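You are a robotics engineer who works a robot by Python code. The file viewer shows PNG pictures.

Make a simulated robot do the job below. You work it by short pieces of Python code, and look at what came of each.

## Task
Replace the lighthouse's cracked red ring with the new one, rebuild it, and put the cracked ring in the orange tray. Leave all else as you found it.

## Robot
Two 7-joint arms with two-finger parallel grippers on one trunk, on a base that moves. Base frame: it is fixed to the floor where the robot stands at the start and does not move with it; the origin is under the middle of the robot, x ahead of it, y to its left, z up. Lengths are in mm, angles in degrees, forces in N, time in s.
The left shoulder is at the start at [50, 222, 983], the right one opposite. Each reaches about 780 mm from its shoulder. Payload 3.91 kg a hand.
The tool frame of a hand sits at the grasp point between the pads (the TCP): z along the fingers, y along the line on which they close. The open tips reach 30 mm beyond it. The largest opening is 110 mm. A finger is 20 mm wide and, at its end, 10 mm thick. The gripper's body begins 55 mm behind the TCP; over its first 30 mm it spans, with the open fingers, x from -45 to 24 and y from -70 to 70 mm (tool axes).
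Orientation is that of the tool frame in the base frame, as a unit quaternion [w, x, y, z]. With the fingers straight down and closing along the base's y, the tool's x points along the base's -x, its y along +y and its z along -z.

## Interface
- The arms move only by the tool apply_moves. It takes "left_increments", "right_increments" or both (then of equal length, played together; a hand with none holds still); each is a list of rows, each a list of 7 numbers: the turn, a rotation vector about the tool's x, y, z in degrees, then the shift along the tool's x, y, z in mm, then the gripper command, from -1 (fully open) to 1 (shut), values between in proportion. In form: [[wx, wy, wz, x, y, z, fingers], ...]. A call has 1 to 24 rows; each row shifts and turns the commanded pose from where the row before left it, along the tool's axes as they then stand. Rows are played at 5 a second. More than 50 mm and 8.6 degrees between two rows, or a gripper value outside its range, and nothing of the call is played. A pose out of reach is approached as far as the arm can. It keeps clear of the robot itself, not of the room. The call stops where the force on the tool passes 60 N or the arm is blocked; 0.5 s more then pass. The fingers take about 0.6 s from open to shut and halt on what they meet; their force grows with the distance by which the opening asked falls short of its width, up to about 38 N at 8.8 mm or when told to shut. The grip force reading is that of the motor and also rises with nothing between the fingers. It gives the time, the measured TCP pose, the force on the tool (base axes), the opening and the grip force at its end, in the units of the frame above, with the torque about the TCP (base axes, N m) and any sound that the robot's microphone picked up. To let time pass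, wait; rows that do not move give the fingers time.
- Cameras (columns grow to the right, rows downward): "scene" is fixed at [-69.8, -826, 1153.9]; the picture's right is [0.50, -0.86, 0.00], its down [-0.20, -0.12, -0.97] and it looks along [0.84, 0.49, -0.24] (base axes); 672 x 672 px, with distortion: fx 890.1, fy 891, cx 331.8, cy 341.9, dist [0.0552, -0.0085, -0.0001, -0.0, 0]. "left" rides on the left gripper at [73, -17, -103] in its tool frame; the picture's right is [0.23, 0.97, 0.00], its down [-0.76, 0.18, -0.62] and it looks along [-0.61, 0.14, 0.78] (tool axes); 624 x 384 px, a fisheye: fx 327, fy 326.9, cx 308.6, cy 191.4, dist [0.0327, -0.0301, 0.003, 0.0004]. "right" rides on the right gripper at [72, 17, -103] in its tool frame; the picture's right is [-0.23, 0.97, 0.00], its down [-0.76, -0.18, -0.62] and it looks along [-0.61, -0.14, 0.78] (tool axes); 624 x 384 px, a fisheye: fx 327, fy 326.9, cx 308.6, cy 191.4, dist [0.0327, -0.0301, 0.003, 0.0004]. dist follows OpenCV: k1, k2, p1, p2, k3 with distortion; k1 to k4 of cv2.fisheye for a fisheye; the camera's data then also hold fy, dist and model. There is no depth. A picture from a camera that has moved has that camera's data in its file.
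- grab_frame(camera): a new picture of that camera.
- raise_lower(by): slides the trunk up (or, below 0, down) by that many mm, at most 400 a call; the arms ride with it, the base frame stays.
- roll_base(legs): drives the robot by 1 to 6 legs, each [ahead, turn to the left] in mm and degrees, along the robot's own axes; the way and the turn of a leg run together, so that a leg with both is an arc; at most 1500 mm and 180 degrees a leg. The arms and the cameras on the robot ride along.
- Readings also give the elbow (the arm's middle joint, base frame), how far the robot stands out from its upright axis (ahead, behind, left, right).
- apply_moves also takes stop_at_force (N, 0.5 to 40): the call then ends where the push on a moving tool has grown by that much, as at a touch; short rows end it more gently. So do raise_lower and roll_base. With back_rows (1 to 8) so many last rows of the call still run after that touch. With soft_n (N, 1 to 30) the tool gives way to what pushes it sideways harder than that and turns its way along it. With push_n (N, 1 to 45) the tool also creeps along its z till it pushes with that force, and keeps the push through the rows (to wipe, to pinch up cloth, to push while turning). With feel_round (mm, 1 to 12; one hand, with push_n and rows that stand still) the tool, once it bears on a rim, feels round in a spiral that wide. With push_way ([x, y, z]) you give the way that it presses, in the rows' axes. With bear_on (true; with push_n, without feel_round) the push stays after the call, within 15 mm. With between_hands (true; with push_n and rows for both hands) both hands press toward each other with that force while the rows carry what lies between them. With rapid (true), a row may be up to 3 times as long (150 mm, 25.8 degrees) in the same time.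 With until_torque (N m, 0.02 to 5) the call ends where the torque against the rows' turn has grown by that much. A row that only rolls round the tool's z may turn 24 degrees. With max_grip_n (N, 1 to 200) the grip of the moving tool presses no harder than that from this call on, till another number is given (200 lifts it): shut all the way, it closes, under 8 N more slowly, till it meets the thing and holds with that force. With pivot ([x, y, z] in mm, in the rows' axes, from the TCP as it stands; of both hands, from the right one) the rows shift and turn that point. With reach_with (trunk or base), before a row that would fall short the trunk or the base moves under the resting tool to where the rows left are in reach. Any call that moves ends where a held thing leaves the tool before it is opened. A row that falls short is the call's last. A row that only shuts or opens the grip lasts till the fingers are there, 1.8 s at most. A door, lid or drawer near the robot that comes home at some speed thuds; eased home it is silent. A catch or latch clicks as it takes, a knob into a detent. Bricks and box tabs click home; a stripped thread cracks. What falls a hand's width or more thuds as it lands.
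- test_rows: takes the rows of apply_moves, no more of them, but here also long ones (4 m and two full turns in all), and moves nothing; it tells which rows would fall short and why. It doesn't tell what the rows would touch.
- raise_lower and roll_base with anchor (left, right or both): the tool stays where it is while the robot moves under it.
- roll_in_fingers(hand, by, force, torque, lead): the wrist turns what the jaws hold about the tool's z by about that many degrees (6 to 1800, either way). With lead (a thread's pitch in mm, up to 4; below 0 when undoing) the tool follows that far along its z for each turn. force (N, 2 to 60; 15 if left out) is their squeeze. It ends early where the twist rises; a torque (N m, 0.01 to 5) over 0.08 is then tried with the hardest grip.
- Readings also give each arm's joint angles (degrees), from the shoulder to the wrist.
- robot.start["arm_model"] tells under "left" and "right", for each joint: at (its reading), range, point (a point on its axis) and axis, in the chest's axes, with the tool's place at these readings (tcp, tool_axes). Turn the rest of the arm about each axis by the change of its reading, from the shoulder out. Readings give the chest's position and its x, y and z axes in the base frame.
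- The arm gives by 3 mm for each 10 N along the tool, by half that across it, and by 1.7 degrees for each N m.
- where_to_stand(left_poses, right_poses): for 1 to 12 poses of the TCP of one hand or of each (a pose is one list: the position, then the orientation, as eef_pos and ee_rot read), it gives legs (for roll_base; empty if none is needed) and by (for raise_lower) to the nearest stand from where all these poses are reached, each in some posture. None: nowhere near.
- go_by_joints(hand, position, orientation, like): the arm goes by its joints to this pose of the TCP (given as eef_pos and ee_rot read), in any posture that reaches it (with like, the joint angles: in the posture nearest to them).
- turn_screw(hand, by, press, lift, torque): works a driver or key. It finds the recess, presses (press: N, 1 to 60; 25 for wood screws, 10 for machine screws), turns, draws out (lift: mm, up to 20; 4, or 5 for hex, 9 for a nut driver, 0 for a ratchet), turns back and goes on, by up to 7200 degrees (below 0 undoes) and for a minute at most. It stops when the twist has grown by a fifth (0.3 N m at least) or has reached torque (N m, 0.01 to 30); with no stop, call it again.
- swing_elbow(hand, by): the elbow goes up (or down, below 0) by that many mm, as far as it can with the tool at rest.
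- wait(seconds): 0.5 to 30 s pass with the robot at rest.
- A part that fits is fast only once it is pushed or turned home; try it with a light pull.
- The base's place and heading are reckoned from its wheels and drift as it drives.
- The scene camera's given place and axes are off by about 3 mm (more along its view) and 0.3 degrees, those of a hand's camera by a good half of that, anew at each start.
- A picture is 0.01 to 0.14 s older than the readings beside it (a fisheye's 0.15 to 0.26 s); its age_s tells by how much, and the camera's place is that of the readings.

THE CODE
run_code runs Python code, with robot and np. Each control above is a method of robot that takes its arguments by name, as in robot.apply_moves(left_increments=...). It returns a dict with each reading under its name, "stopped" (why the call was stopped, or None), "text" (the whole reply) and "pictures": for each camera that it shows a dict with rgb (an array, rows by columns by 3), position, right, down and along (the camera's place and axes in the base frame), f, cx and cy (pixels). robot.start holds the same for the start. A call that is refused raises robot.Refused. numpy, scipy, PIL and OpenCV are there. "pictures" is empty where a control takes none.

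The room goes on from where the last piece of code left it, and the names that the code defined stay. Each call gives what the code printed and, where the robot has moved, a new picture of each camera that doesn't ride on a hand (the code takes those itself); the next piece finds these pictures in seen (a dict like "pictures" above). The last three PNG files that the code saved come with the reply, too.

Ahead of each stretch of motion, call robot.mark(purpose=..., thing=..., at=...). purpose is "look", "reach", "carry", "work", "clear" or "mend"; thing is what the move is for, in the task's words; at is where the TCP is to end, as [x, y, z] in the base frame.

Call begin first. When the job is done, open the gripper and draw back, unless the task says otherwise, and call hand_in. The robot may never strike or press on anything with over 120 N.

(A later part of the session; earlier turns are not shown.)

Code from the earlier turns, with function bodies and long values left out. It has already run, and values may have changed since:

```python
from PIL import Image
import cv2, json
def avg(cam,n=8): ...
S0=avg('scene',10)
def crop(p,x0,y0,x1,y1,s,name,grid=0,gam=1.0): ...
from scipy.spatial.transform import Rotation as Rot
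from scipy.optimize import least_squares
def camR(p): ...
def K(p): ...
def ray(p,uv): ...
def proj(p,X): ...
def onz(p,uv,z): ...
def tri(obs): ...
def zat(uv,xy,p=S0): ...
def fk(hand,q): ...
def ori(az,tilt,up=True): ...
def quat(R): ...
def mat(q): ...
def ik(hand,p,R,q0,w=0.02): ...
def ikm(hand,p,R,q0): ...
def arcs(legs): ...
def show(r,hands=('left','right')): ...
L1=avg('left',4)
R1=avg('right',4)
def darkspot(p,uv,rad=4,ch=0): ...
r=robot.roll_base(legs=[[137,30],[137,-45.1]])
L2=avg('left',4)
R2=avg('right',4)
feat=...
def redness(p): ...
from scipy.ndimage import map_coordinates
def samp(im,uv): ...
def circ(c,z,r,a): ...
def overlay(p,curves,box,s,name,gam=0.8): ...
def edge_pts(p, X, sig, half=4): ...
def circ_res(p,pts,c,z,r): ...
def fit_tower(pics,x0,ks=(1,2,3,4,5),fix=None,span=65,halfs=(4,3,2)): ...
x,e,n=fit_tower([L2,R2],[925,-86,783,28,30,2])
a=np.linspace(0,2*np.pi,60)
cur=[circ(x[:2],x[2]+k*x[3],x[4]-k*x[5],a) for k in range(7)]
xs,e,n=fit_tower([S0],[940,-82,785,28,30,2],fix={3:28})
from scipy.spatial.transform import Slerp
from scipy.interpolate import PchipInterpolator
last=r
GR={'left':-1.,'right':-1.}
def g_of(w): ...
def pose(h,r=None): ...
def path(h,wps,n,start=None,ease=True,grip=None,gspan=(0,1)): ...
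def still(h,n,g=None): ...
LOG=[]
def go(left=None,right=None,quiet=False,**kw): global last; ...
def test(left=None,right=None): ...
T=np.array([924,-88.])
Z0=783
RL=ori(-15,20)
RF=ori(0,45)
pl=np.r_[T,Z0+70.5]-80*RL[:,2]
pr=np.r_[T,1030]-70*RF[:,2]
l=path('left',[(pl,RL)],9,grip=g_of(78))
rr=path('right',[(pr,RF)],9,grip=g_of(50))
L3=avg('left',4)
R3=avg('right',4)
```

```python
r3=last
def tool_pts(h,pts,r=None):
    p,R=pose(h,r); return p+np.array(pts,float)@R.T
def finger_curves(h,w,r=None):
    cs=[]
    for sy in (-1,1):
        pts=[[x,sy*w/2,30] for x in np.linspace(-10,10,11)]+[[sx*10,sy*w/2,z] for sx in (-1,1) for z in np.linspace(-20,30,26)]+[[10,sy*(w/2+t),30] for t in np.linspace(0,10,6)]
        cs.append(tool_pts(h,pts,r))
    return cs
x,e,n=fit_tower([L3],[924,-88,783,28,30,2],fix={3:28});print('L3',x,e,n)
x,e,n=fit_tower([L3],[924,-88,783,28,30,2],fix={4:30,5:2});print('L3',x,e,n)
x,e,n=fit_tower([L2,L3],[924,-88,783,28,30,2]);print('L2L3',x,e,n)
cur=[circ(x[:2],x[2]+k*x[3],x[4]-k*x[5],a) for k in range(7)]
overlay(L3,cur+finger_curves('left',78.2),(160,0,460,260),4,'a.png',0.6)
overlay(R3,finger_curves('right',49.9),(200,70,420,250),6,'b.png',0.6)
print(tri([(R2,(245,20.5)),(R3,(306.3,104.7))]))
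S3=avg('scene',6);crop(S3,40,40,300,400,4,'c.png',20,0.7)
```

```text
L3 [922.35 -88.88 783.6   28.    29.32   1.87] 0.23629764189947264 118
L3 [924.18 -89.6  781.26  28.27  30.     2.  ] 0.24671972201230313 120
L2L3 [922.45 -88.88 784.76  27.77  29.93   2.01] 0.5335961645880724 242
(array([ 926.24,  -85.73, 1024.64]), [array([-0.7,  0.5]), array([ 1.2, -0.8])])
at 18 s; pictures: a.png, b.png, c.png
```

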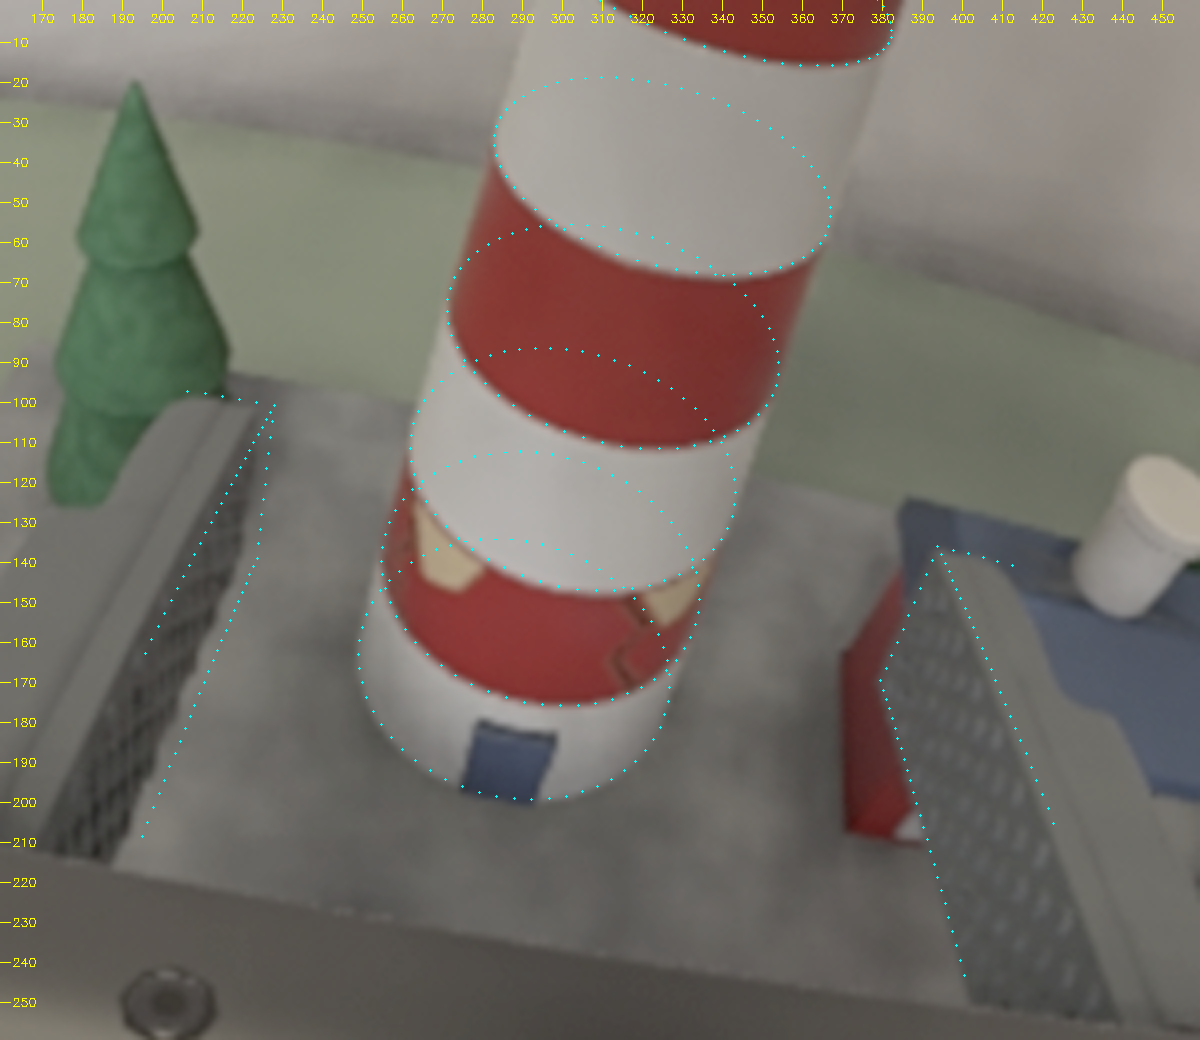

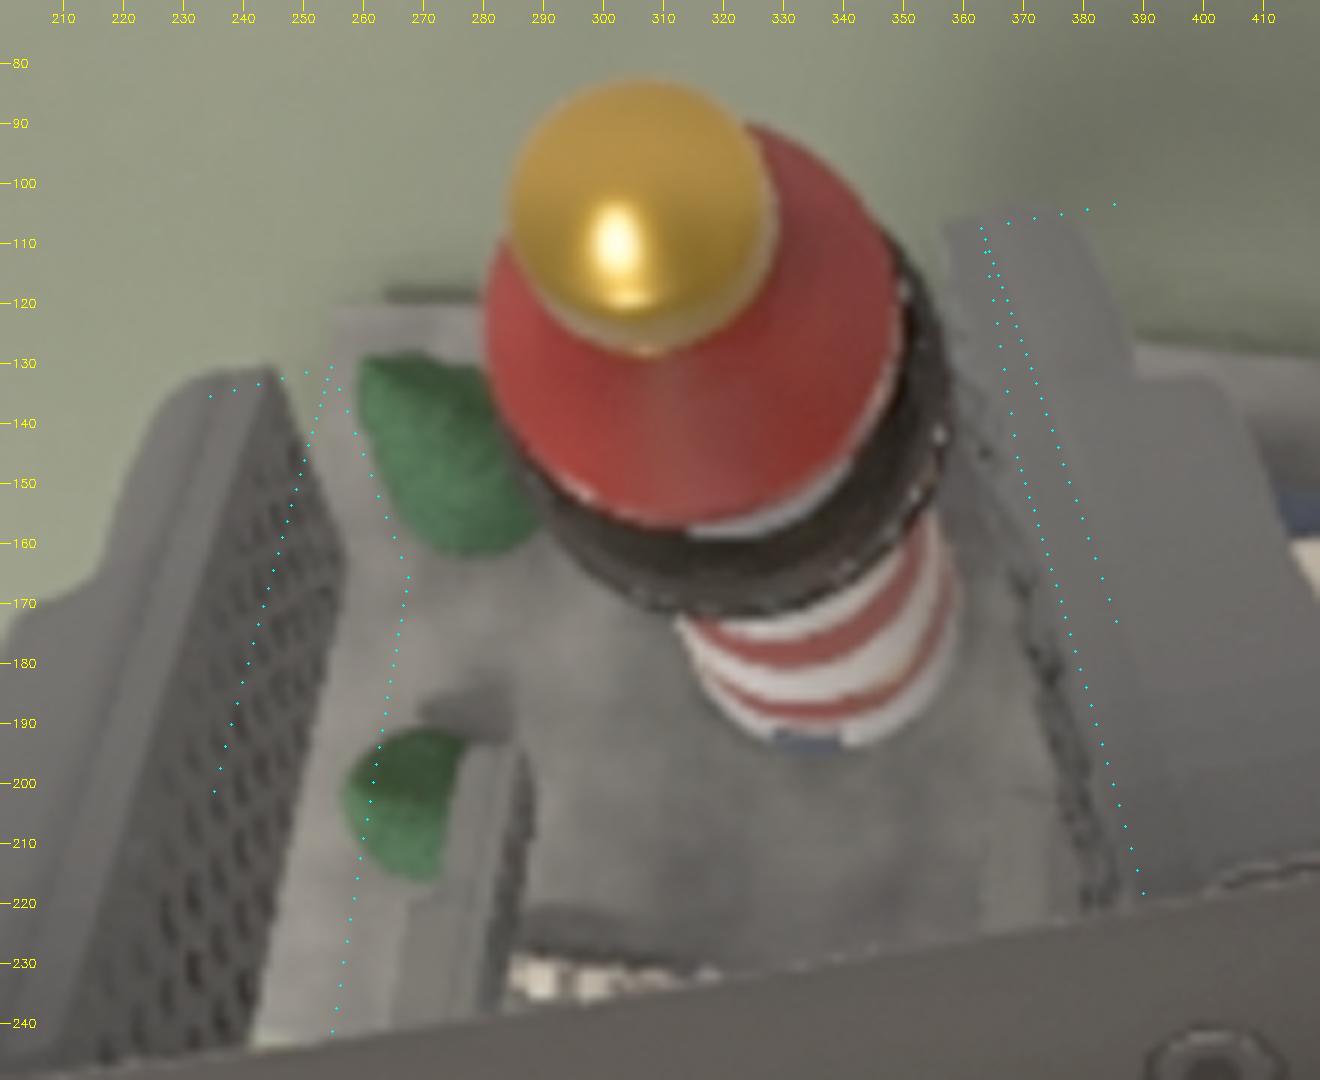

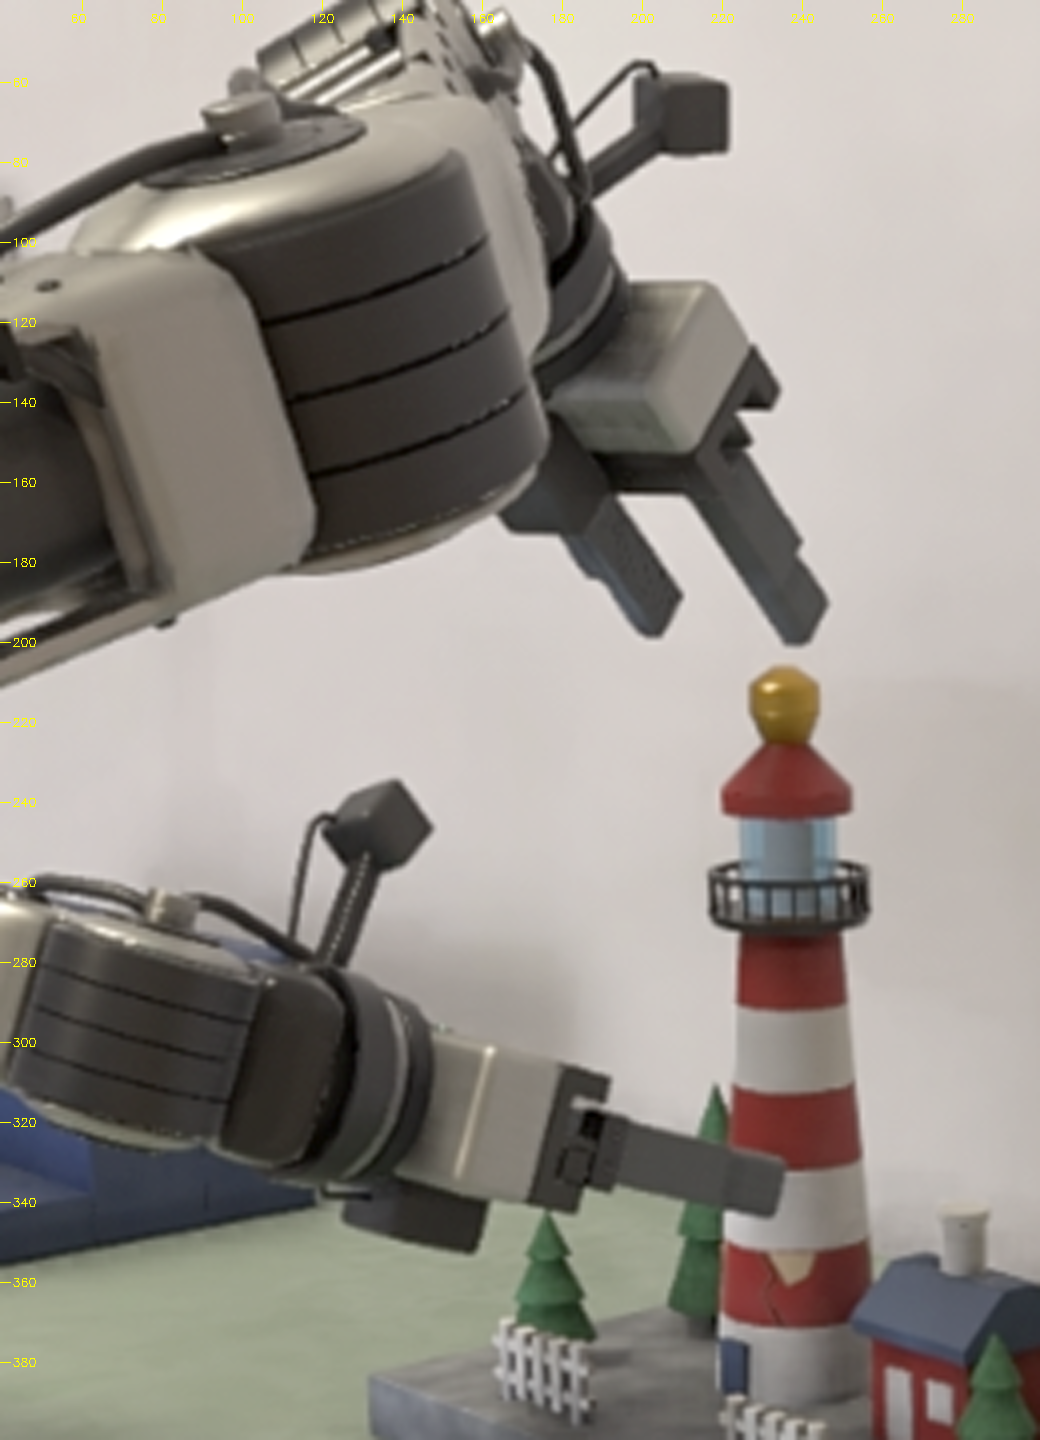

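```python
def tiles(items,s,name,gam=0.6,cols=4):
    ims=[crop(p,x0,y0,x0+w,y0+h,s,'/tmp/_t.png',10,gam) for p,x0,y0,w,h in items]
    while len(ims)%cols: ims.append(np.zeros_like(ims[0]))
    Image.fromarray(np.vstack([np.hstack(ims[i:i+cols]) for i in range(0,len(ims),cols)])).save(name)
tiles([(L1,165,85,40,60),(L1,398,130,40,60),(L3,198,88,40,60),(L3,370,125,40,60),(R1,172,130,40,60),(R1,408,85,40,60),(R3,228,118,40,60),(R3,342,92,40,60)],9,'a.png')
```

```text
at 18 s; pictures: _t.png, a.png
```

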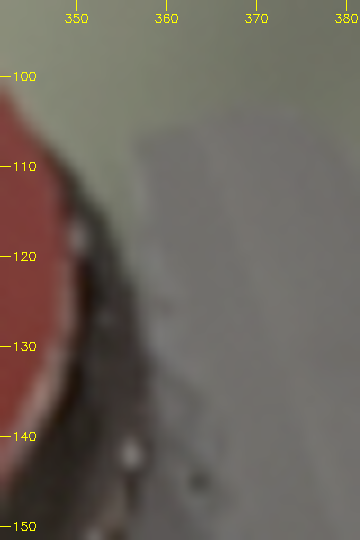

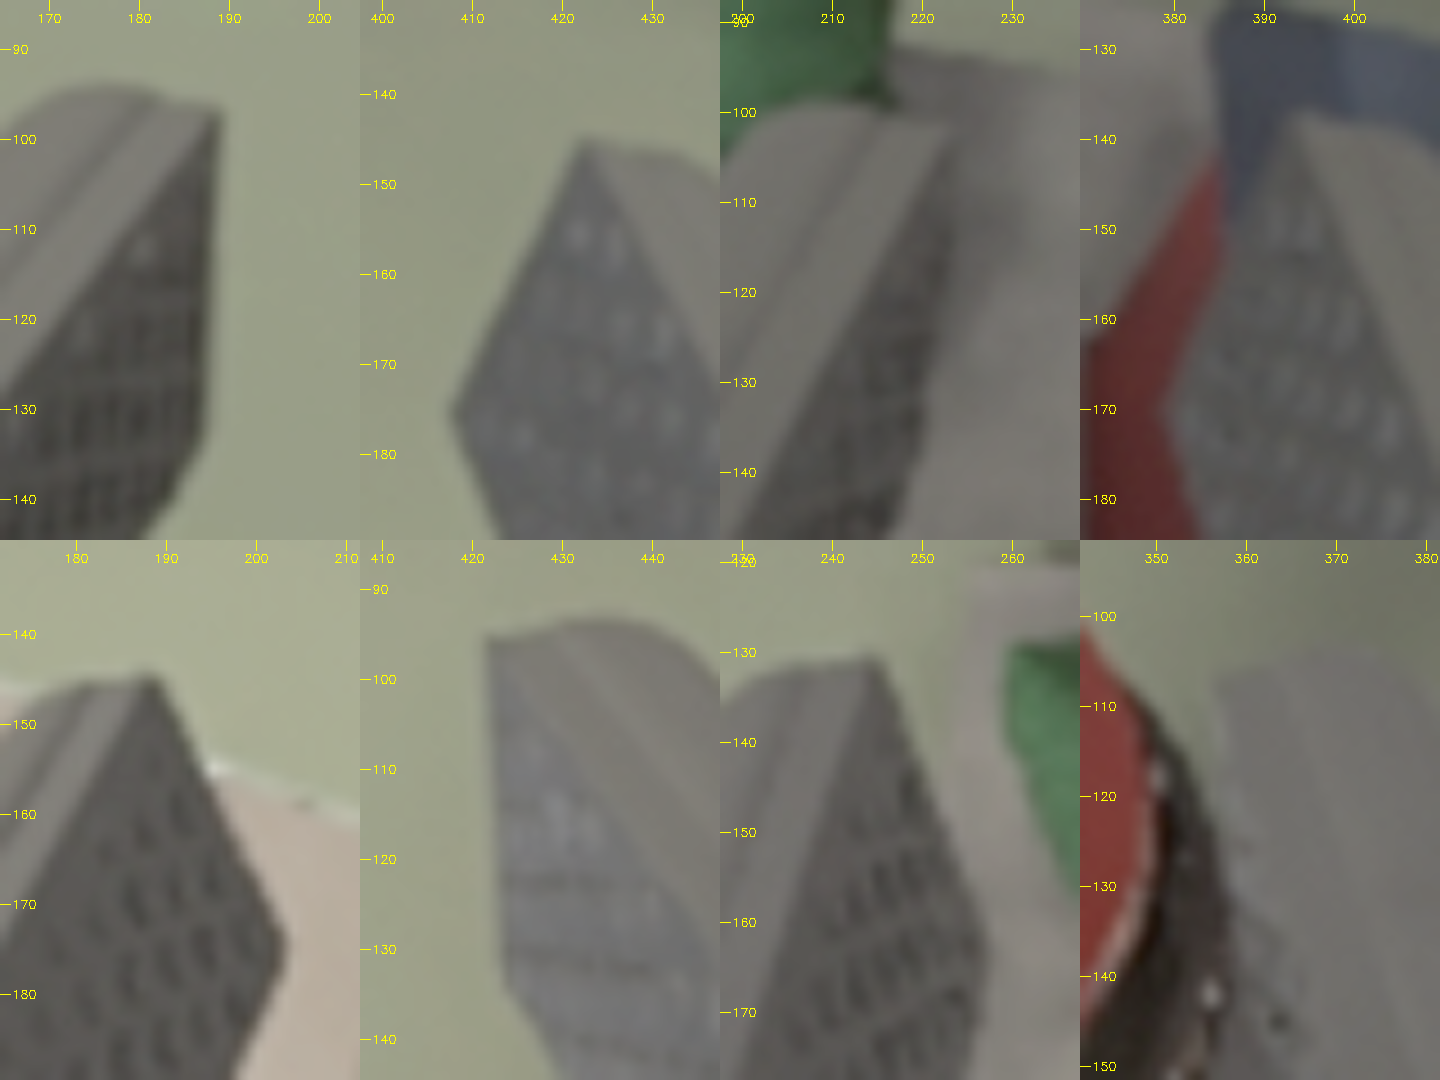

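```python
CAL={'left':np.zeros(6),'right':np.zeros(6),'scene':np.zeros(6)}
def adj(p,c):
    q=dict(p); R=camR(p); q['position']=p['position']+R.T@c[:3]; R2_=Rot.from_rotvec(np.radians(c[3:6])).as_matrix()@R
    q['right'],q['down'],q['along']=R2_; return q
for p,c in [(S0,'scene'),(S3,'scene'),(L1,'left'),(L2,'left'),(L3,'left'),(R1,'right'),(R2,'right'),(R3,'right')]: p['cam']=c
fing=[('left',110.2,-1,1,(189.5,96.3)),('left',110.2,-1,-1,(187.5,133.5)),('left',110.2,1,1,(422,144.5)),('left',110.2,1,-1,(407.3,175.5)),
('left',78.2,-1,1,(223.5,101)),('left',78.2,1,1,(393.2,136.6)),('left',78.2,1,-1,(378.5,170)),
('right',110.1,-1,1,(189,144)),('right',110.1,-1,-1,(203.7,175)),('right',110.1,1,1,(421.3,95.3)),('right',110.1,1,-1,(423.3,133.5)),
('right',49.9,-1,1,(245.2,130)),('right',49.9,-1,-1,(257.7,163)),('right',49.9,1,1,(356,106.5))]
ds=lambda p,uv:tuple(darkspot(p,uv,4))
F={'chim':[(S0,(280.2,341.6)),(L2,(443.2,123)),(R2,(351,90.7)),(L3,(453,125.3))],
'treeBL':[(S0,(218.3,310)),(L2,(293.3,56.5)),(R2,(231.5,67.5)),(L3,(193.2,19.5)),(R3,(259.5,129.2))],
'treeBR':[(S0,(331,335)),(L2,(484,106.5)),(R2,(397.3,64.5)),(L3,(515.3,99)),(R3,(476.7,135.3))],
'treeFL':[(S0,(176,342)),(L2,(273,134.5))],
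'treeFR':[(S0,(288.3,372.5)),(L2,(482,175)),(L3,(512.5,211.3))],
'fin':[(S0,(235.5,214.3)),(R2,(245,20.5)),(R3,(306.3,104.7))],
'h1':[(S0,ds(S0,(429,489.5))),(L2,ds(L2,(579,250.5))),(R2,ds(R2,(543.3,181))),(R3,ds(R3,(601.5,251.5)))],
'h2':[(S0,ds(S0,(476,507))),(L2,ds(L2,(595,253))),(R2,ds(R2,(571,184.5)))],
'h3':[(S0,ds(S0,(527,526))),(L2,ds(L2,(609,255))),(R2,ds(R2,(595,188)))],
'FL':[(S0,(132,383.5)),(R2,(219.3,167.3)),(L2,(222,208.5))],
'FR':[(S0,(265.5,433)),(R2,(405.3,181))],
}
names=list(F); X0=np.array([tri(F[k])[0] for k in names])
def unpack(y): return {'left':y[:6],'right':y[6:12],'scene':y[12:18]},y[18:21],y[21:].reshape(-1,3)
def res(y,verbose=False):
    C_,fp,X=unpack(y); o=[]
    for h,w,sy,sx,uv in fing:
        p=adj(L3 if h=='left' else R3,C_[h]); e=proj(p,tool_pts(h,[[sx*(10+fp[1]),sy*(w/2+fp[0]),30+fp[2]]],r3))-uv; o+=list(e/0.6)
        if verbose: print(h,w,e)
    for k,Xk in zip(names,X):
        es=[proj(adj(p,C_[p['cam']]),Xk)-uv for p,uv in F[k]]
        for e in es:o+=list(e/0.6)
        if verbose: print(k,Xk,np.round(es,1).tolist())
    for h in ('left','right'): o+=list(C_[h][:3]/2.0)+list(C_[h][3:]/0.2)
    o+=list(C_['scene'][:3]/15)+list(C_['scene'][3:]/0.6)+list(fp/0.7)
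    return np.array(o)
s=least_squares(res,np.r_[np.zeros(21),X0.ravel()],loss='soft_l1'); res(s.x,True)
CAL,fp,XF=unpack(s.x);print(CAL,fp)
A=lambda p:adj(p,CAL[p['cam']])
for nm,pics,fx in [('L3',[L3],{3:28}),('L3',[L3],{4:30,5:2}),('L2L3',[L2,L3],None),('all',[L2,L3,R2,S0],None)]:
    print(nm,fit_tower([A(p) for p in pics],[924,-88,783,28,30,2],fix=fx))
```

```text
left 110.2 [-0.19 -0.6 ]
left 110.2 [ 0.24 -0.79]
left 110.2 [0.43 0.07]
left 110.2 [-0.04  0.4 ]
left 78.2 [-0.26  0.31]
left 78.2 [-0.23  0.46]
left 78.2 [ 0.53 -0.24]
right 110.1 [-0.09  0.18]
right 110.1 [0.52 0.46]
right 110.1 [-0.34 -0.28]
right 110.1 [-0.24 -1.19]
right 49.9 [ 0.1  -0.02]
right 49.9 [0.47 0.81]
right 49.9 [-0.2  -0.14]
chim [ 897.26 -179.06  864.28] [[0.2, 0.1], [0.3, 0.4], [-0.2, 0.3], [-0.1, -0.3]]
treeBL [967.69 -20.51 878.2 ] [[0.2, -0.2], [0.4, 0.8], [-0.9, -0.1], [-0.6, -0.1], [1.1, -0.3]]
treeBR [ 918.12 -246.47  877.92] [[0.0, -0.0], [0.0, 0.1], [-0.2, 0.0], [-0.5, -0.2], [2.2, 0.3]]
treeFL [896.52   3.28 840.52] [[0.2, -0.1], [-0.1, 0.1]]
treeFR [ 843.28 -227.1   841.36] [[0.0, -0.1], [0.2, 0.5], [-0.1, -0.2]]
fin [ 922.78  -89.31 1028.26] [[-0.1, 0.2], [-1.5, -0.1], [0.4, -0.0]]
h1 [ 735.16 -475.9   775.77] [[0.0, -0.1], [-0.5, 0.0], [-0.3, 0.2], [1.6, 0.0]]
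h2 [ 719.29 -534.61  776.08] [[0.0, -0.0], [-0.2, -0.1], [0.0, 0.2]]
h3 [ 703.71 -592.72  776.17] [[-0.0, 0.0], [-0.0, -0.5], [0.0, 0.3]]
FL [852.35  52.57 780.58] [[-0.4, 0.2], [-0.7, -1.2], [0.4, 0.1]]
FR [ 774.66 -237.97  782.3 ] [[-0.1, 0.0], [0.1, -0.1]]
{'left': array([ 1.68, -0.78, -0.32,  0.32,  0.14,  0.09]), 'right': array([ 3.97,  0.96, -1.8 ,  0.07, -0.03,  0.17]), 'scene': array([  2.2 ,   0.79, -10.33,   0.23,   0.22,   0.32])} [ 0.91 -0.24 -0.14]
L3 (array([921.75, -89.91, 784.07,  28.  ,  29.53,   1.94]), np.float64(0.23431120953306758), 118)
L3 (array([923.45, -90.58, 781.67,  28.31,  30.  ,   2.  ]), np.float64(0.23467877267335804), 119)
L2L3 (array([924.68, -91.  , 780.47,  28.46,  30.43,   2.04]), np.float64(0.35313927233836356), 242)
all (array([923.61, -90.56, 782.21,  28.2 ,  30.21,   2.  ]), np.float64(0.3469449262818298), 492)
at 18 s; pictures: none, as the robot has not moved
```

```python
pl=np.array([923,-90.3,854.3])-18*RL[:,2]; pr=np.array([922.8,-89.3,1032])-20*RF[:,2]
l=path('left',[(pl,RL)],7,grip=g_of(68)); rr=path('right',[(pr,RF)],7,grip=g_of(42))
test(l,rr); print(pl,pr)
robot.mark(purpose='reach',thing="gold finial and the white ring above the cracked ring",at=list(pr))
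go(l,rr)
def pic(c,n=3):
    p=avg(c,n); p['cam']=c; p['r']=last; return p
L4=pic('left');R4=pic('right')
x,e,n=fit_tower([A(L4)],[923,-90.3,782.5,28.1,30,2],ks=(1,2,3,4),fix={3:28.1},span=55);print(x,e,n)
overlay(A(L4),[circ(x[:2],x[2]+k*x[3],x[4]-k*x[5],a) for k in range(6)],(0,0,624,384),2,'a.png',0.7)
overlay(A(R4),[circ((922.8,-89.3),1033,12,a),circ((922.8,-89.3),997,22.5,a)],(200,50,420,250),5,'b.png',0.7)
```

```text
every row is in reach
[906.66 -85.92 860.46] [ 908.66  -89.3  1046.14]
t 19.7 stopped None
  left [907.4 -86.  860.3] az -15.25 tilt 19.65 roll -0.08 F [-0.6, 0.0, 0.4] M [0.03, -0.02, 0.01] w 68.1 gf 0.0 q [ 76.  14. -96.  75.   5. -60. -87.] el [653. 229. 988.]
  right [ 907.9  -89.  1047.2] az 0.30 tilt 44.72 roll -0.21 F [0.1, -0.5, -0.2] M [-0.03, 0.01, -0.01] w 42.1 gf 0.0 q [ 104.    2.  -88.   52.   72.  -64. -140.] el [ 533. -240. 1127.]
  chest [258.5, 52.1, 1059.1] [263.1, 55.1, -15.1]
  > left joints allow a turn about the tool's z of: [120.0, -250.0]
  > right joints allow a turn about the tool's z of: [340.0, -30.0]
[923.94 -88.39 783.62  28.1   30.85   2.2 ] 0.36521793457187507 100
at 20 s; pictures: scene, a.png, b.png
```

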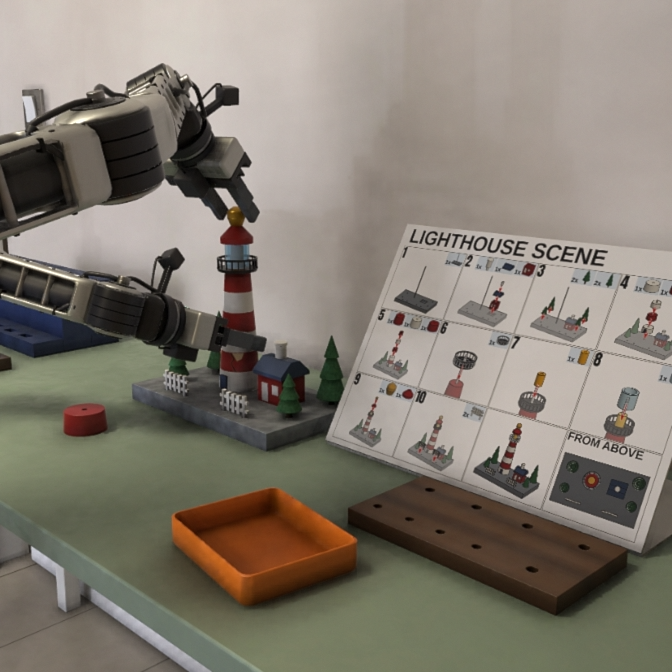

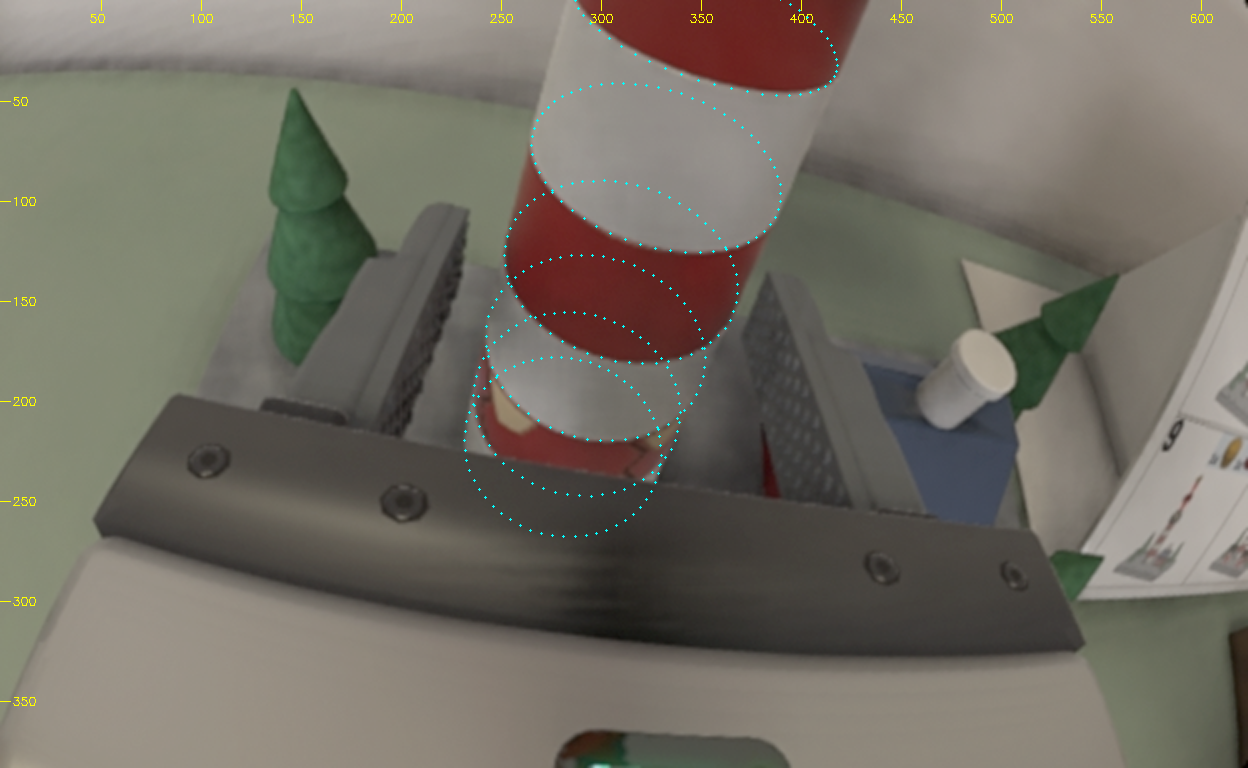

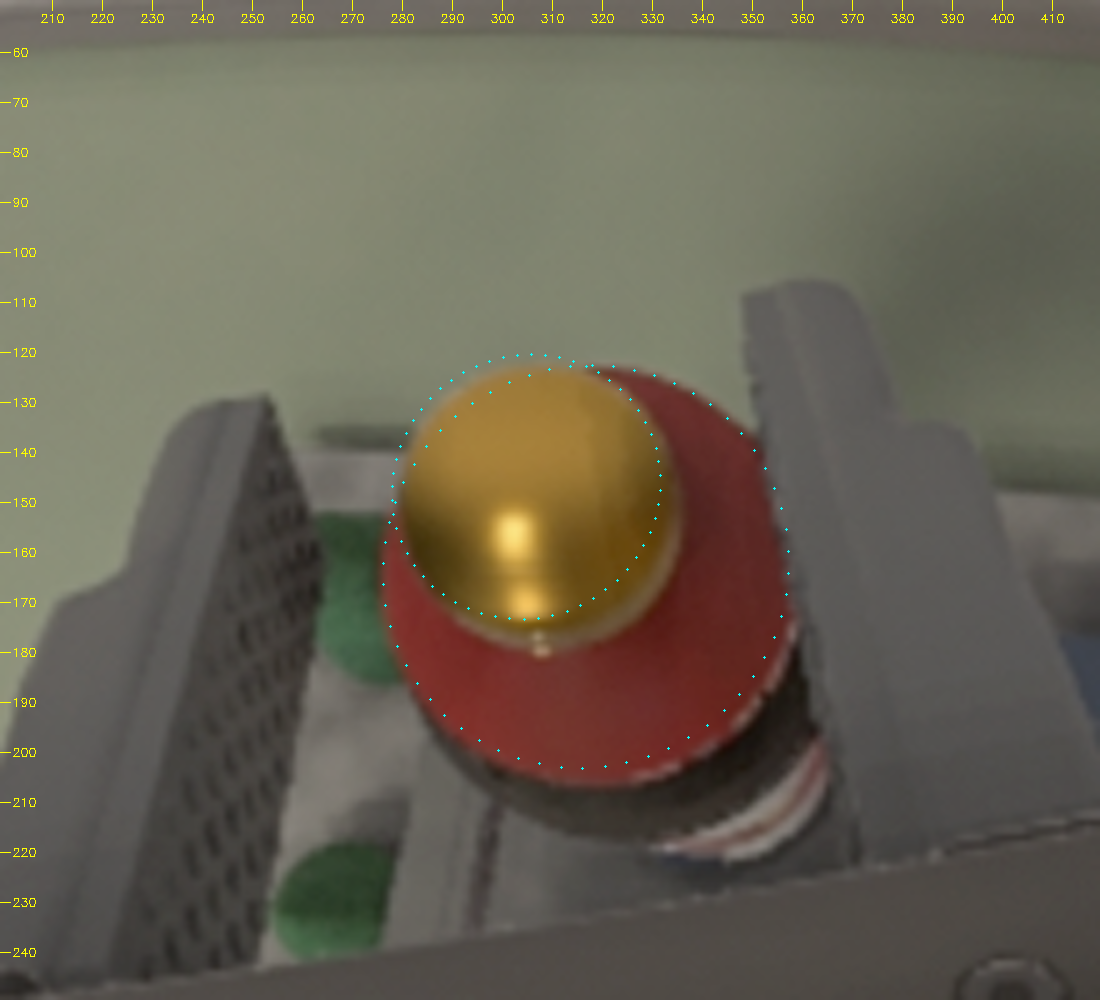

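```python
def in_tool(h,X,r): 
    p,R=pose(h,r); return R.T@(np.array(X)-p)
def fit_circle(p,c,z,rad,angs,sig=None,free=(0,1),halfs=(5,3,2)):
    y=np.array([c[0],c[1],z,rad],float); sig=p['rgb'][...,1].astype(float) if sig is None else sig; free=list(free)
    for half in halfs:
        a0=np.arctan2(p['position'][1]-y[1],p['position'][0]-y[0])
        e=np.vstack([edge_pts(p,circ(y[:2],y[2],y[3],a0+np.radians(np.linspace(a1,a2,max(6,int(abs(a2-a1)/4))))),sig,half) for a1,a2 in angs])
        def f(v):
            yy=y.copy(); yy[free]=v; return circ_res(p,e,yy[:2],yy[2],yy[3])
        s=least_squares(f,y[free],loss='soft_l1',f_scale=0.3); y[free]=s.x
    return y,float(np.sqrt(np.mean(s.fun**2)))
r4=last
for P_,rr_ in ((L3,r3),(L4,r4)):
  for k in (1,2,3,4):
    if P_ is L4 and k==1: continue
    y,e=fit_circle(A(P_),(923.5,-89),782.5+28.1*k,30-2*k,[(-62,62)],free=(0,1,2)); print(k,y,round(e,2),in_tool('left',y[:3],rr_))
p=A(R4); sig=p['rgb'].astype(float).sum(2)
y,e=fit_circle(p,(922,-89.8),1029,12.3,[(0,355)],sig=p['rgb'][...,1].astype(float)-p['rgb'][...,2],free=(0,1,3));print(y,e,in_tool('right',y[:3],r4))
```

```text
1 [922.89 -90.28 810.99  28.  ] 0.09 [-41.02   1.07  93.92]
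2 [925.82 -91.46 834.89  26.  ] 0.29 [-17.52   1.5   88.58]
3 [923.1  -90.51 867.21  24.  ] 0.06 [11.81  1.34 74.68]
4 [924.07 -90.92 894.16  22.  ] 0.08 [37.45  1.54 66.33]
2 [923.98 -88.23 838.6   26.  ] 0.31 [-14.86  -2.19  22.92]
3 [923.3  -88.05 868.73  24.  ] 0.1 [13.27 -2.22 12.12]
4 [923.37 -88.13 896.58  22.  ] 0.11 [39.54 -2.2   2.84]
[ 922.26  -89.58 1029.     12.55] 0.18700826320797886 [-2.83  0.67 23.01]
at 20 s; pictures: none, as the robot has not moved
```

```python
robot.mark(purpose='reach',thing="gold finial and the white ring above the cracked ring",at=[908,-89.7,1047])
l=[[0,0,0,0,-2.1,0,g_of(60)],[0,0,0,0,0,0,g_of(54)]]+still('left',5,1.)
rr=[[0,0,0,0,0.6,0,g_of(34)],[0,0,0,0,0,0,g_of(29)]]+still('right',5,1.)
go(l,rr,max_grip_n=30)
L5=pic('left');R5=pic('right');r5=last
for k in (2,3,4):
    y,e=fit_circle(A(L5),(923.5,-89),782.5+28.1*k,30-2*k,[(-55,55)],free=(0,1,2)); print(k,y,round(e,2),in_tool('left',y[:3],r5))
crop(L5,150,0,480,260,4,'a.png',20,0.7);crop(R5,200,50,420,250,5,'b.png',20,0.7)
```

```text
t 21.6 stopped None
  left [906.9 -84.6 860.3] az -15.61 tilt 19.62 roll 0.14 F [-0.7, -2.7, 0.1] M [0.01, -0.02, -0.03] w 50.1 gf 29.6 q [ 76.  14. -96.  75.   5. -60. -87.] el [656. 235. 988.]
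  right [ 909.4  -89.1 1048.3] az 0.09 tilt 44.72 roll -0.15 F [-0.3, 0.7, -0.7] M [-0.01, -0.01, -0.05] w 23.5 gf 28.3 q [ 104.    2.  -88.   52.   72.  -64. -140.] el [ 533. -240. 1127.]
  chest [258.5, 51.8, 1059.1] [263.1, 55.1, -15.1]
  > left joints allow a turn about the tool's z of: [120.0, -250.0]
  > right joints allow a turn about the tool's z of: [340.0, -30.0]
2 [923.75 -90.27 837.05  26.  ] 0.35 [-15.94   0.89  24.53]
3 [922.89 -90.01 867.51  24.  ] 0.11 [12.45  0.94 13.46]
4 [922.84 -89.99 895.5   22.  ] 0.11 [38.8   1.    4.01]
at 22 s; pictures: scene, a.png, b.png
```

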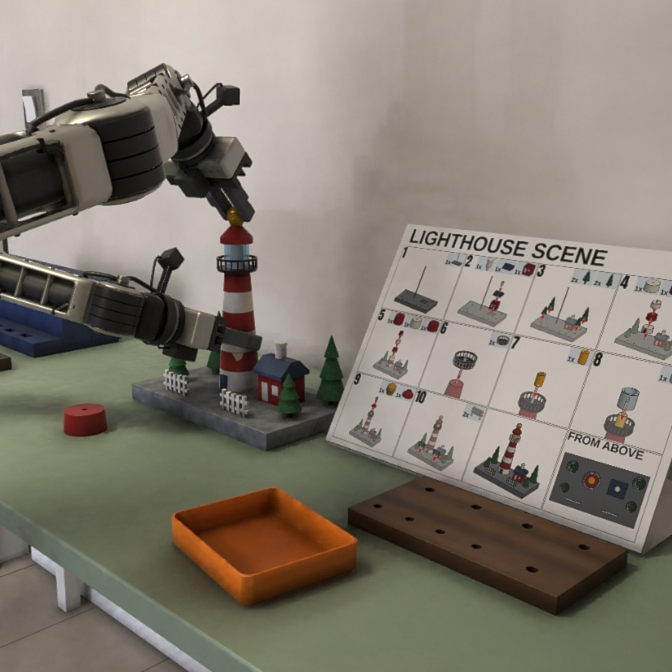

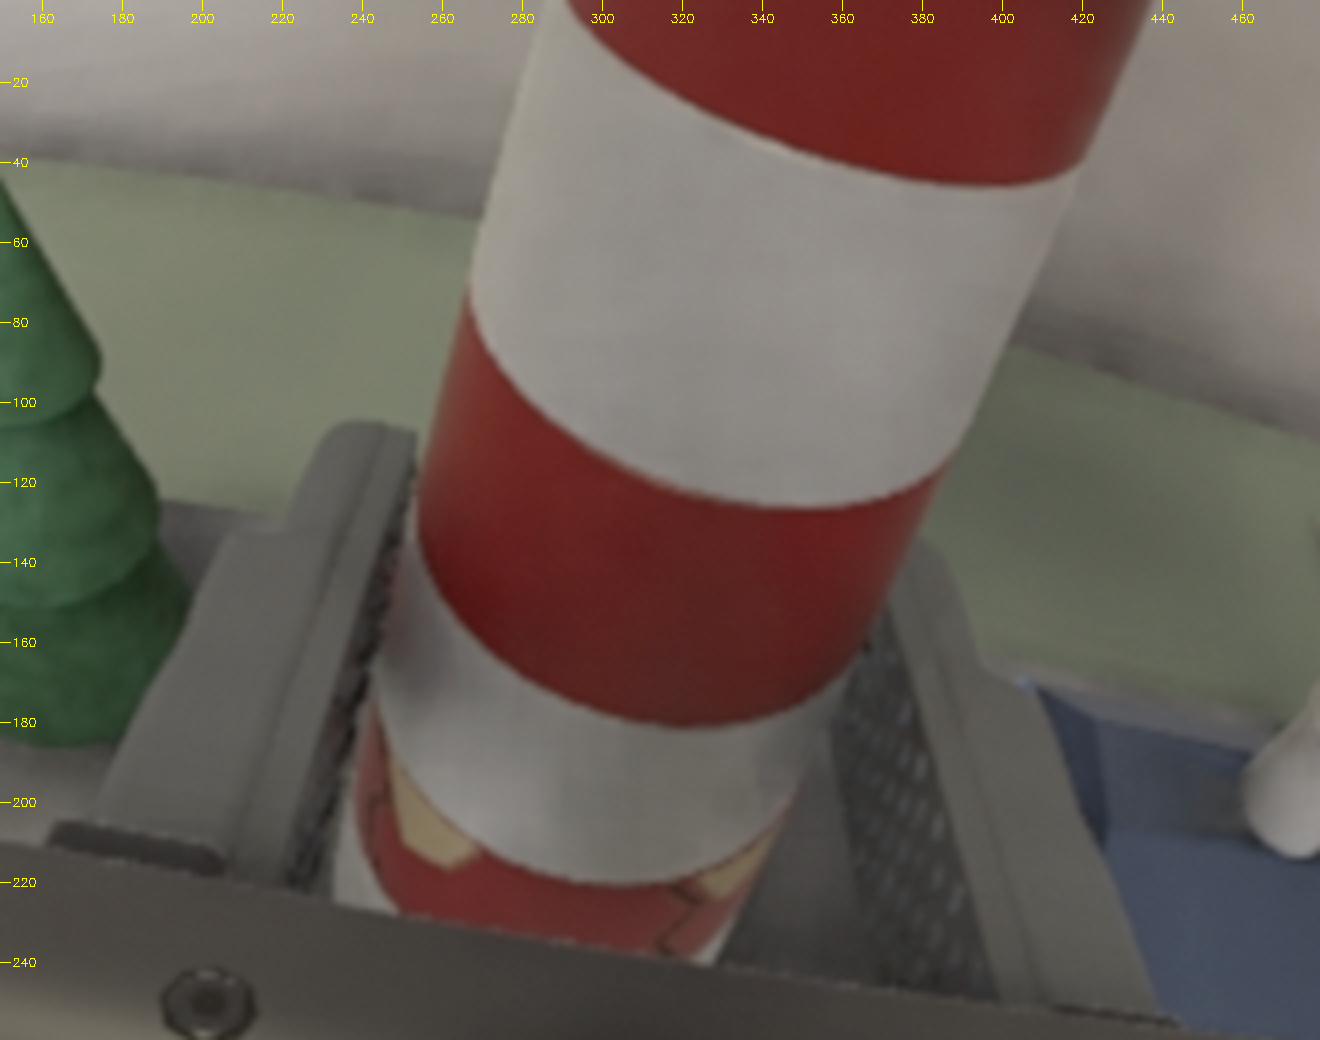

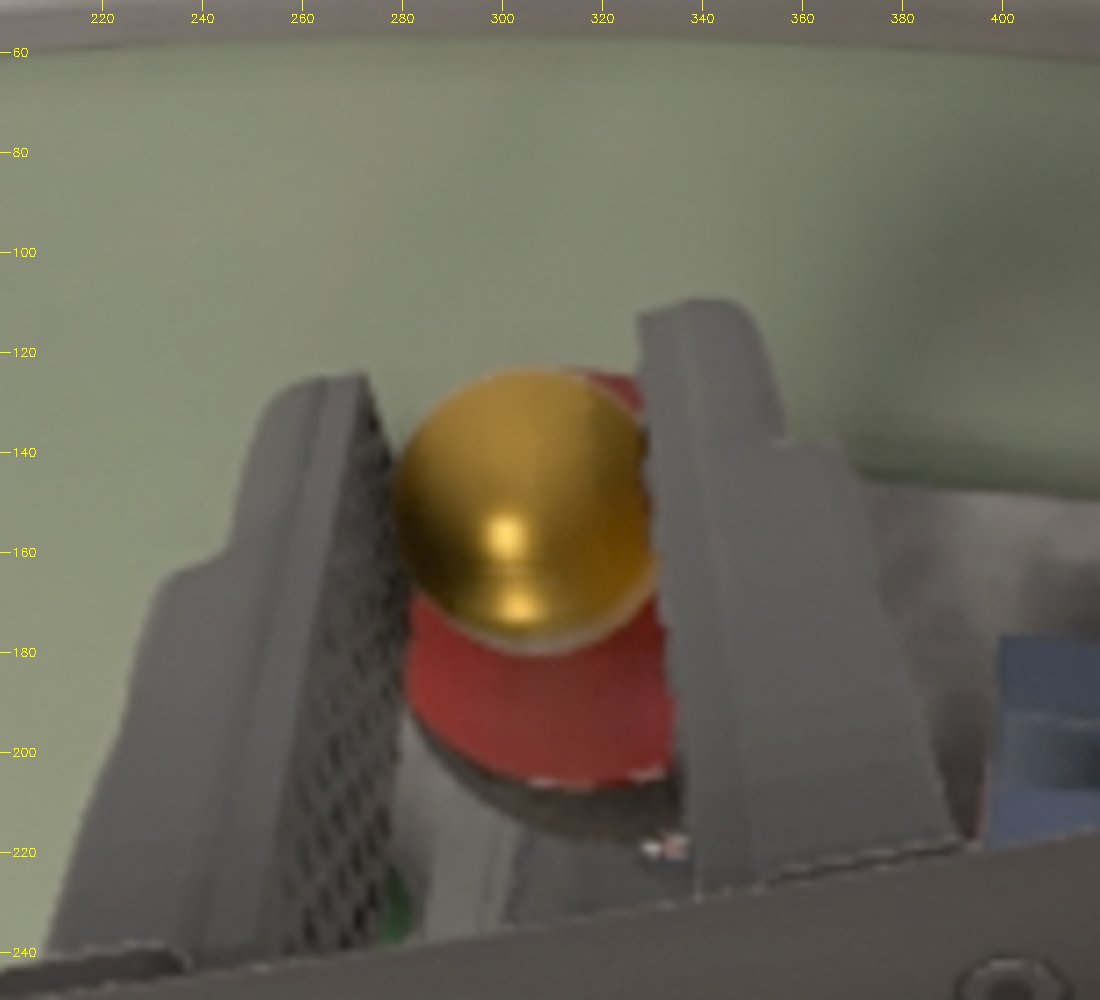

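```python
def cam_in_tool(p,h,r):
    t,R=pose(h,r); return R.T@(p['position']-t), R.T@camR(p).T
for nm,p,h,r_ in [('L3',L3,'left',r3),('L4',L4,'left',r4),('L5',L5,'left',r5),('R3',R3,'right',r3),('R4',R4,'right',r4),('R5',R5,'right',r5)]:
    t,R=cam_in_tool(p,h,r_); print(nm,t,np.round(R[:,2]*100,1))
for i in range(3):
    g=robot.grab_frame(camera='left'); print(g.keys() if i==0 else '')
    print(g['text'])
```

```text
L3 [  71.7   -16.59 -103.83] [-60.6  14.   78.3]
L4 [  72.61  -18.87 -104.66] [-60.6  14.2  78.3]
L5 [  71.64  -16.21 -102.91] [-60.7  14.1  78.2]
R3 [  71.96   14.71 -102.15] [-60.5 -14.1  78.3]
R4 [  72.16   14.81 -101.45] [-60.6 -14.1  78.3]
R5 [  71.4    17.2  -101.63] [-60.6 -14.4  78.2]
dict_keys(['stopped', 'text', 'taken', 'pictures'])
taken

taken

taken
at 22 s; pictures: none, as the robot has not moved
```

```python
for i in range(3): print(robot.grab_frame(camera='left')['pictures']['left']['position'],robot.grab_frame(camera='right')['pictures']['right']['position'])
NOM={}
for h,ps,rs,t in [('left',[L3,L4,L5],[r3,r4,r5],[73,-17,-103]),('right',[R3,R4,R5],[r3,r4,r5],[72,17,-103])]:
    Rm=Rot.from_matrix([cam_in_tool(p,h,r_)[1] for p,r_ in zip(ps,rs)]).mean().as_matrix()
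    NOM[h]=(np.array(t,float),Rm); print(h,Rm.T*100)
def tool_from_pic(p):
    t,Rc=NOM[p['cam']]; R=camR(p).T@Rc.T; return p['position']-R@t,R
def cam_at(p,pos,R,c=None):
    c=CAL[p['cam']] if c is None else c
    t,Rc=NOM[p['cam']]; q=dict(p); q['position']=pos+R@t; q['right'],q['down'],q['along']=(R@Rc).T; return adj(q,c)
def inT(p,c=None): return cam_at(p,np.zeros(3),np.eye(3),c)
for nm,p,r_ in [('L3',L3,r3),('L4',L4,r4),('L5',L5,r5),('R3',R3,r3),('R4',R4,r4),('R5',R5,r5)]:
    print(nm,tool_from_pic(p)[0],pose(p['cam'],r_)[0])
views=[L2,L3,R2,R3,L4,R4]
F['treeBL'].append((L4,(146.5,43.5)));F['treeBR'].append((L4,(558.5,137)));F['chim'].append((L4,(492.5,182.3)))
F['fin'].append((R4,(307.5,150.7)))
fing+=[('right',42.1,-1,1,(253,128.3)),('right',42.1,1,1,(348,108.3)),('right',23.5,-1,1,(272,124)),('right',23.5,1,1,(327,112.3)),('left',68.1,-1,1,(234.5,104)),('left',68.1,1,1,(384.5,135))]
def unpack2(y): return {'left':y[:6],'right':y[6:12],'scene':y[12:18]},y[18:21],y[21:21+6*len(views)].reshape(-1,6),y[21+6*len(views):].reshape(-1,3)
def res2(y,verbose=False):
    C_,fp,D,X=unpack2(y); o=[]; cams={id(S0):adj(S0,C_['scene'])}
    for p,d in zip(views,D):
        t,R=tool_from_pic(p); cams[id(p)]=cam_at(p,t+d[:3],Rot.from_rotvec(np.radians(d[3:])).as_matrix()@R,C_[p['cam']]); o+=list(d[:3]/0.8)+list(d[3:]/0.15)
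    ct={'left':inT(L3,C_['left']),'right':inT(R3,C_['right'])}
    for h,w,sy,sx,uv in fing:
        e=proj(ct[h],[sx*(10+fp[1]),sy*(w/2+fp[0]),30+fp[2]])-uv; o+=list(e/0.6)
        if verbose: print(h,w,e)
    for k,Xk in zip(names,X):
        es=[proj(cams[id(p)],Xk)-uv for p,uv in F[k]]
        for e in es:o+=list(e/0.6)
        if verbose: print(k,Xk,np.round(es,1).tolist())
    for h in ('left','right'): o+=list(C_[h][:3]/2.0)+list(C_[h][3:]/0.25)
    o+=list(C_['scene'][:3]/15)+list(C_['scene'][3:]/0.6)+list(fp/0.7)
    return (np.array(o),cams) if verbose else np.array(o)
s=least_squares(res2,np.r_[np.zeros(21+6*len(views)),XF.ravel()],loss='soft_l1'); _,cams=res2(s.x,True)
CAL,fp,D,XF=unpack2(s.x);print(CAL,fp);print(D)
print(fit_tower([cams[id(p)] for p in (L2,L3,R2,S0)],[923,-90,783,28,30,2]))
```

```text
[841.1 -49.2 962.3] [ 887.4 -106.6 1170.5]
[841.1 -49.2 962.3] [ 887.4 -106.6 1170.5]
[841.1 -49.2 962.3] [ 887.4 -106.6 1170.5]
left [[ 22.73  97.38   0.03]
 [-76.22  17.81 -62.24]
 [-60.62  14.13  78.27]]
right [[-22.87  97.35  -0.05]
 [-76.19 -17.94 -62.23]
 [-60.59 -14.2   78.28]]
L3 [850.63 -70.1  881.12] [851.8 -70.1 882. ]
L4 [906.21 -83.86 860.5 ] [907.4 -86.  860.3]
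L5 [906.25 -85.24 858.94] [906.9 -84.6 860.3]
R3 [ 875.55  -86.48 1077.47] [ 874.9  -88.7 1078.1]
R4 [ 909.11  -86.96 1046.21] [ 907.9  -89.  1047.2]
R5 [ 909.86  -89.07 1046.93] [ 909.4  -89.1 1048.3]
left 110.2 [-0.04 -0.22]
left 110.2 [ 0.39 -0.44]
left 110.2 [0.52 0.17]
left 110.2 [0.14 0.5 ]
left 78.2 [-0.16  0.65]
left 78.2 [-0.08  0.61]
left 78.2 [ 0.76 -0.09]
right 110.1 [-0.22  0.08]
right 110.1 [0.34 0.28]
right 110.1 [-0.1   0.07]
right 110.1 [-0.14 -0.94]
right 49.9 [-0.03  0.01]
right 49.9 [0.28 0.76]
right 49.9 [0.06 0.06]
right 42.1 [ 0.03 -0.14]
right 42.1 [-0.53 -0.12]
right 23.5 [ 0.19 -0.21]
right 23.5 [ 0.02 -0.13]
left 68.1 [-0.23 -0.45]
left 68.1 [-1.12 -0.17]
chim [ 896.03 -176.22  865.06] [[-0.1, 0.2], [-0.2, 0.1], [0.1, 0.7], [-0.1, 0.2], [0.2, -0.6]]
treeBL [966.44 -19.15 879.12] [[0.4, -0.1], [0.1, 0.1], [-0.2, 0.1], [-0.1, -0.3], [-0.0, -0.0], [0.1, 0.2]]
treeBR [ 917.25 -243.6   878.75] [[0.0, -0.2], [-0.2, -0.5], [0.2, 0.1], [-0.2, -0.3], [0.6, 0.4], [-0.1, 0.2]]
treeFL [894.29   4.29 842.17] [[0.0, -0.0], [-0.0, 0.0]]
treeFR [ 842.81 -224.08  842.27] [[0.0, -0.0], [-0.2, -0.0], [0.1, 0.0]]
fin [ 922.1   -88.12 1028.76] [[0.0, 0.2], [-0.3, -0.2], [0.0, 0.0], [0.1, 0.1]]
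h1 [ 734.91 -471.74  777.  ] [[0.1, -0.2], [-0.1, 0.3], [-0.1, 0.1], [0.0, -0.1]]
h2 [ 719.5  -529.97  776.89] [[0.0, -0.0], [-0.0, 0.1], [-0.0, -0.1]]
h3 [ 703.99 -587.88  776.87] [[-0.0, 0.1], [0.1, -0.2], [-0.1, 0.1]]
FL [850.46  53.36 783.16] [[-0.4, 0.0], [-0.1, -0.5], [0.1, 0.1]]
FR [ 774.51 -234.46  783.67] [[-0.1, 0.0], [0.1, -0.1]]
{'left': array([ 1.59,  0.99, -0.08,  0.08,  0.15,  0.06]), 'right': array([ 1.59,  0.25, -0.69,  0.18, -0.12,  0.15]), 'scene': array([-0.04, -2.99, -5.03,  0.38,  0.25,  0.09])} [ 1.   -0.24  0.19]
[[ 0.2   0.19 -0.46  0.03  0.03  0.06]
 [ 0.72  1.4   0.52  0.03 -0.03  0.07]
 [-0.05  0.59  0.18  0.14 -0.01 -0.04]
 [-0.96 -0.89  0.12 -0.11  0.06 -0.05]
 [ 0.22 -0.55 -0.24 -0.03  0.03  0.04]
 [-0.27 -0.32 -0.11 -0.    0.   -0.  ]]
(array([922.  , -88.3 , 783.67,  27.98,  29.49,   1.98]), np.float64(0.2988716842885325), 493)
at 22 s; pictures: none, as the robot has not moved
```

```python
def ori3(az,tilt,roll): return ori(az,tilt)@Rot.from_rotvec([0,0,-np.radians(roll)/np.cos(np.radians(tilt))]).as_matrix()
CMD={'left':[np.array([906.6,-84.9,859.8]),ori3(-15.3,19.75,0.0)],'right':[np.array([909.0,-88.5,1047.1]),ori3(0.13,44.8,-0.1)]}
_path=path
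def path(h,wps,n,start=None,**kw): return _path(h,wps,n,start=start or tuple(CMD[h]),**kw)
def advance(T_,rows):
    p,R=T_
    for x in rows:
        p=p+R@np.array(x[3:6]); R=R@Rot.from_rotvec(np.radians(x[:3])).as_matrix()
    return [p,R]
_go=go
def go(left=None,right=None,**kw):
    r=_go(left,right,**kw)
    for h,rows in (('left',left),('right',right)):
        if rows is not None:
            if r['stopped'] is None: CMD[h]=advance(CMD[h],rows)
            else: CMD[h]=[pose(h,r)[0],advance(CMD[h],rows)[1]]
        p,R=pose(h,r)
        if not kw.get('quiet'): print('  ',h,'cmd',CMD[h][0],'meas-cmd',p-CMD[h][0],np.degrees(Rot.from_matrix(R@CMD[h][1].T).as_rotvec()))
    return r
def rel(h,d,n,**kw): return path(h,[(CMD[h][0]+np.array(d,float),None)],n,**kw)
robot.mark(purpose='work',thing="gold finial",at=[909,-88.5,1075])
go(right=rel('right',(0,0,28),10,ease=False),stop_at_force=22)
R6=pic('right');S6=pic('scene',6)
crop(S6,190,150,290,290,8,'a.png',10,0.8);crop(R6,200,50,420,250,5,'b.png',20,0.7)
```

```text
t 23.8 stopped stopped in row 9 (right hand): the held thing left the tool; the commanded pose is now the measured one
  left [907.  -84.6 860.3] az -15.46 tilt 19.72 roll 0.12 F [-0.2, -0.7, 0.5] M [0.03, 0.02, -0.05] w 50.1 gf 29.4 q [ 76.  14. -96.  75.   5. -60. -87.] el [655. 235. 987.]
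  right [ 907.9  -87.8 1072.8] az 1.00 tilt 43.94 roll -0.54 F [0.1, 0.2, 0.9] M [0.02, 0.01, 0.01] w 0.0 gf 0.1 q [ 106.    1.  -89.   50.   75.  -64. -142.] el [ 531. -236. 1143.]
  chest [258.5, 52.0, 1059.1] [263.1, 55.2, -15.1]
  > right joints allow a turn about the tool's z of: [320.0, -30.0]
  > stopped in row 9 (right hand): the held thing left the tool; the commanded pose is now the measured one
   left cmd [906.6 -84.9 859.8] meas-cmd [0.4 0.3 0.5] [-0.13 -0.   -0.11]
   right cmd [ 907.9  -87.8 1072.8] meas-cmd [0. 0. 0.] [ 0.45 -0.85  0.44]
at 24 s; pictures: scene, a.png, b.png
```

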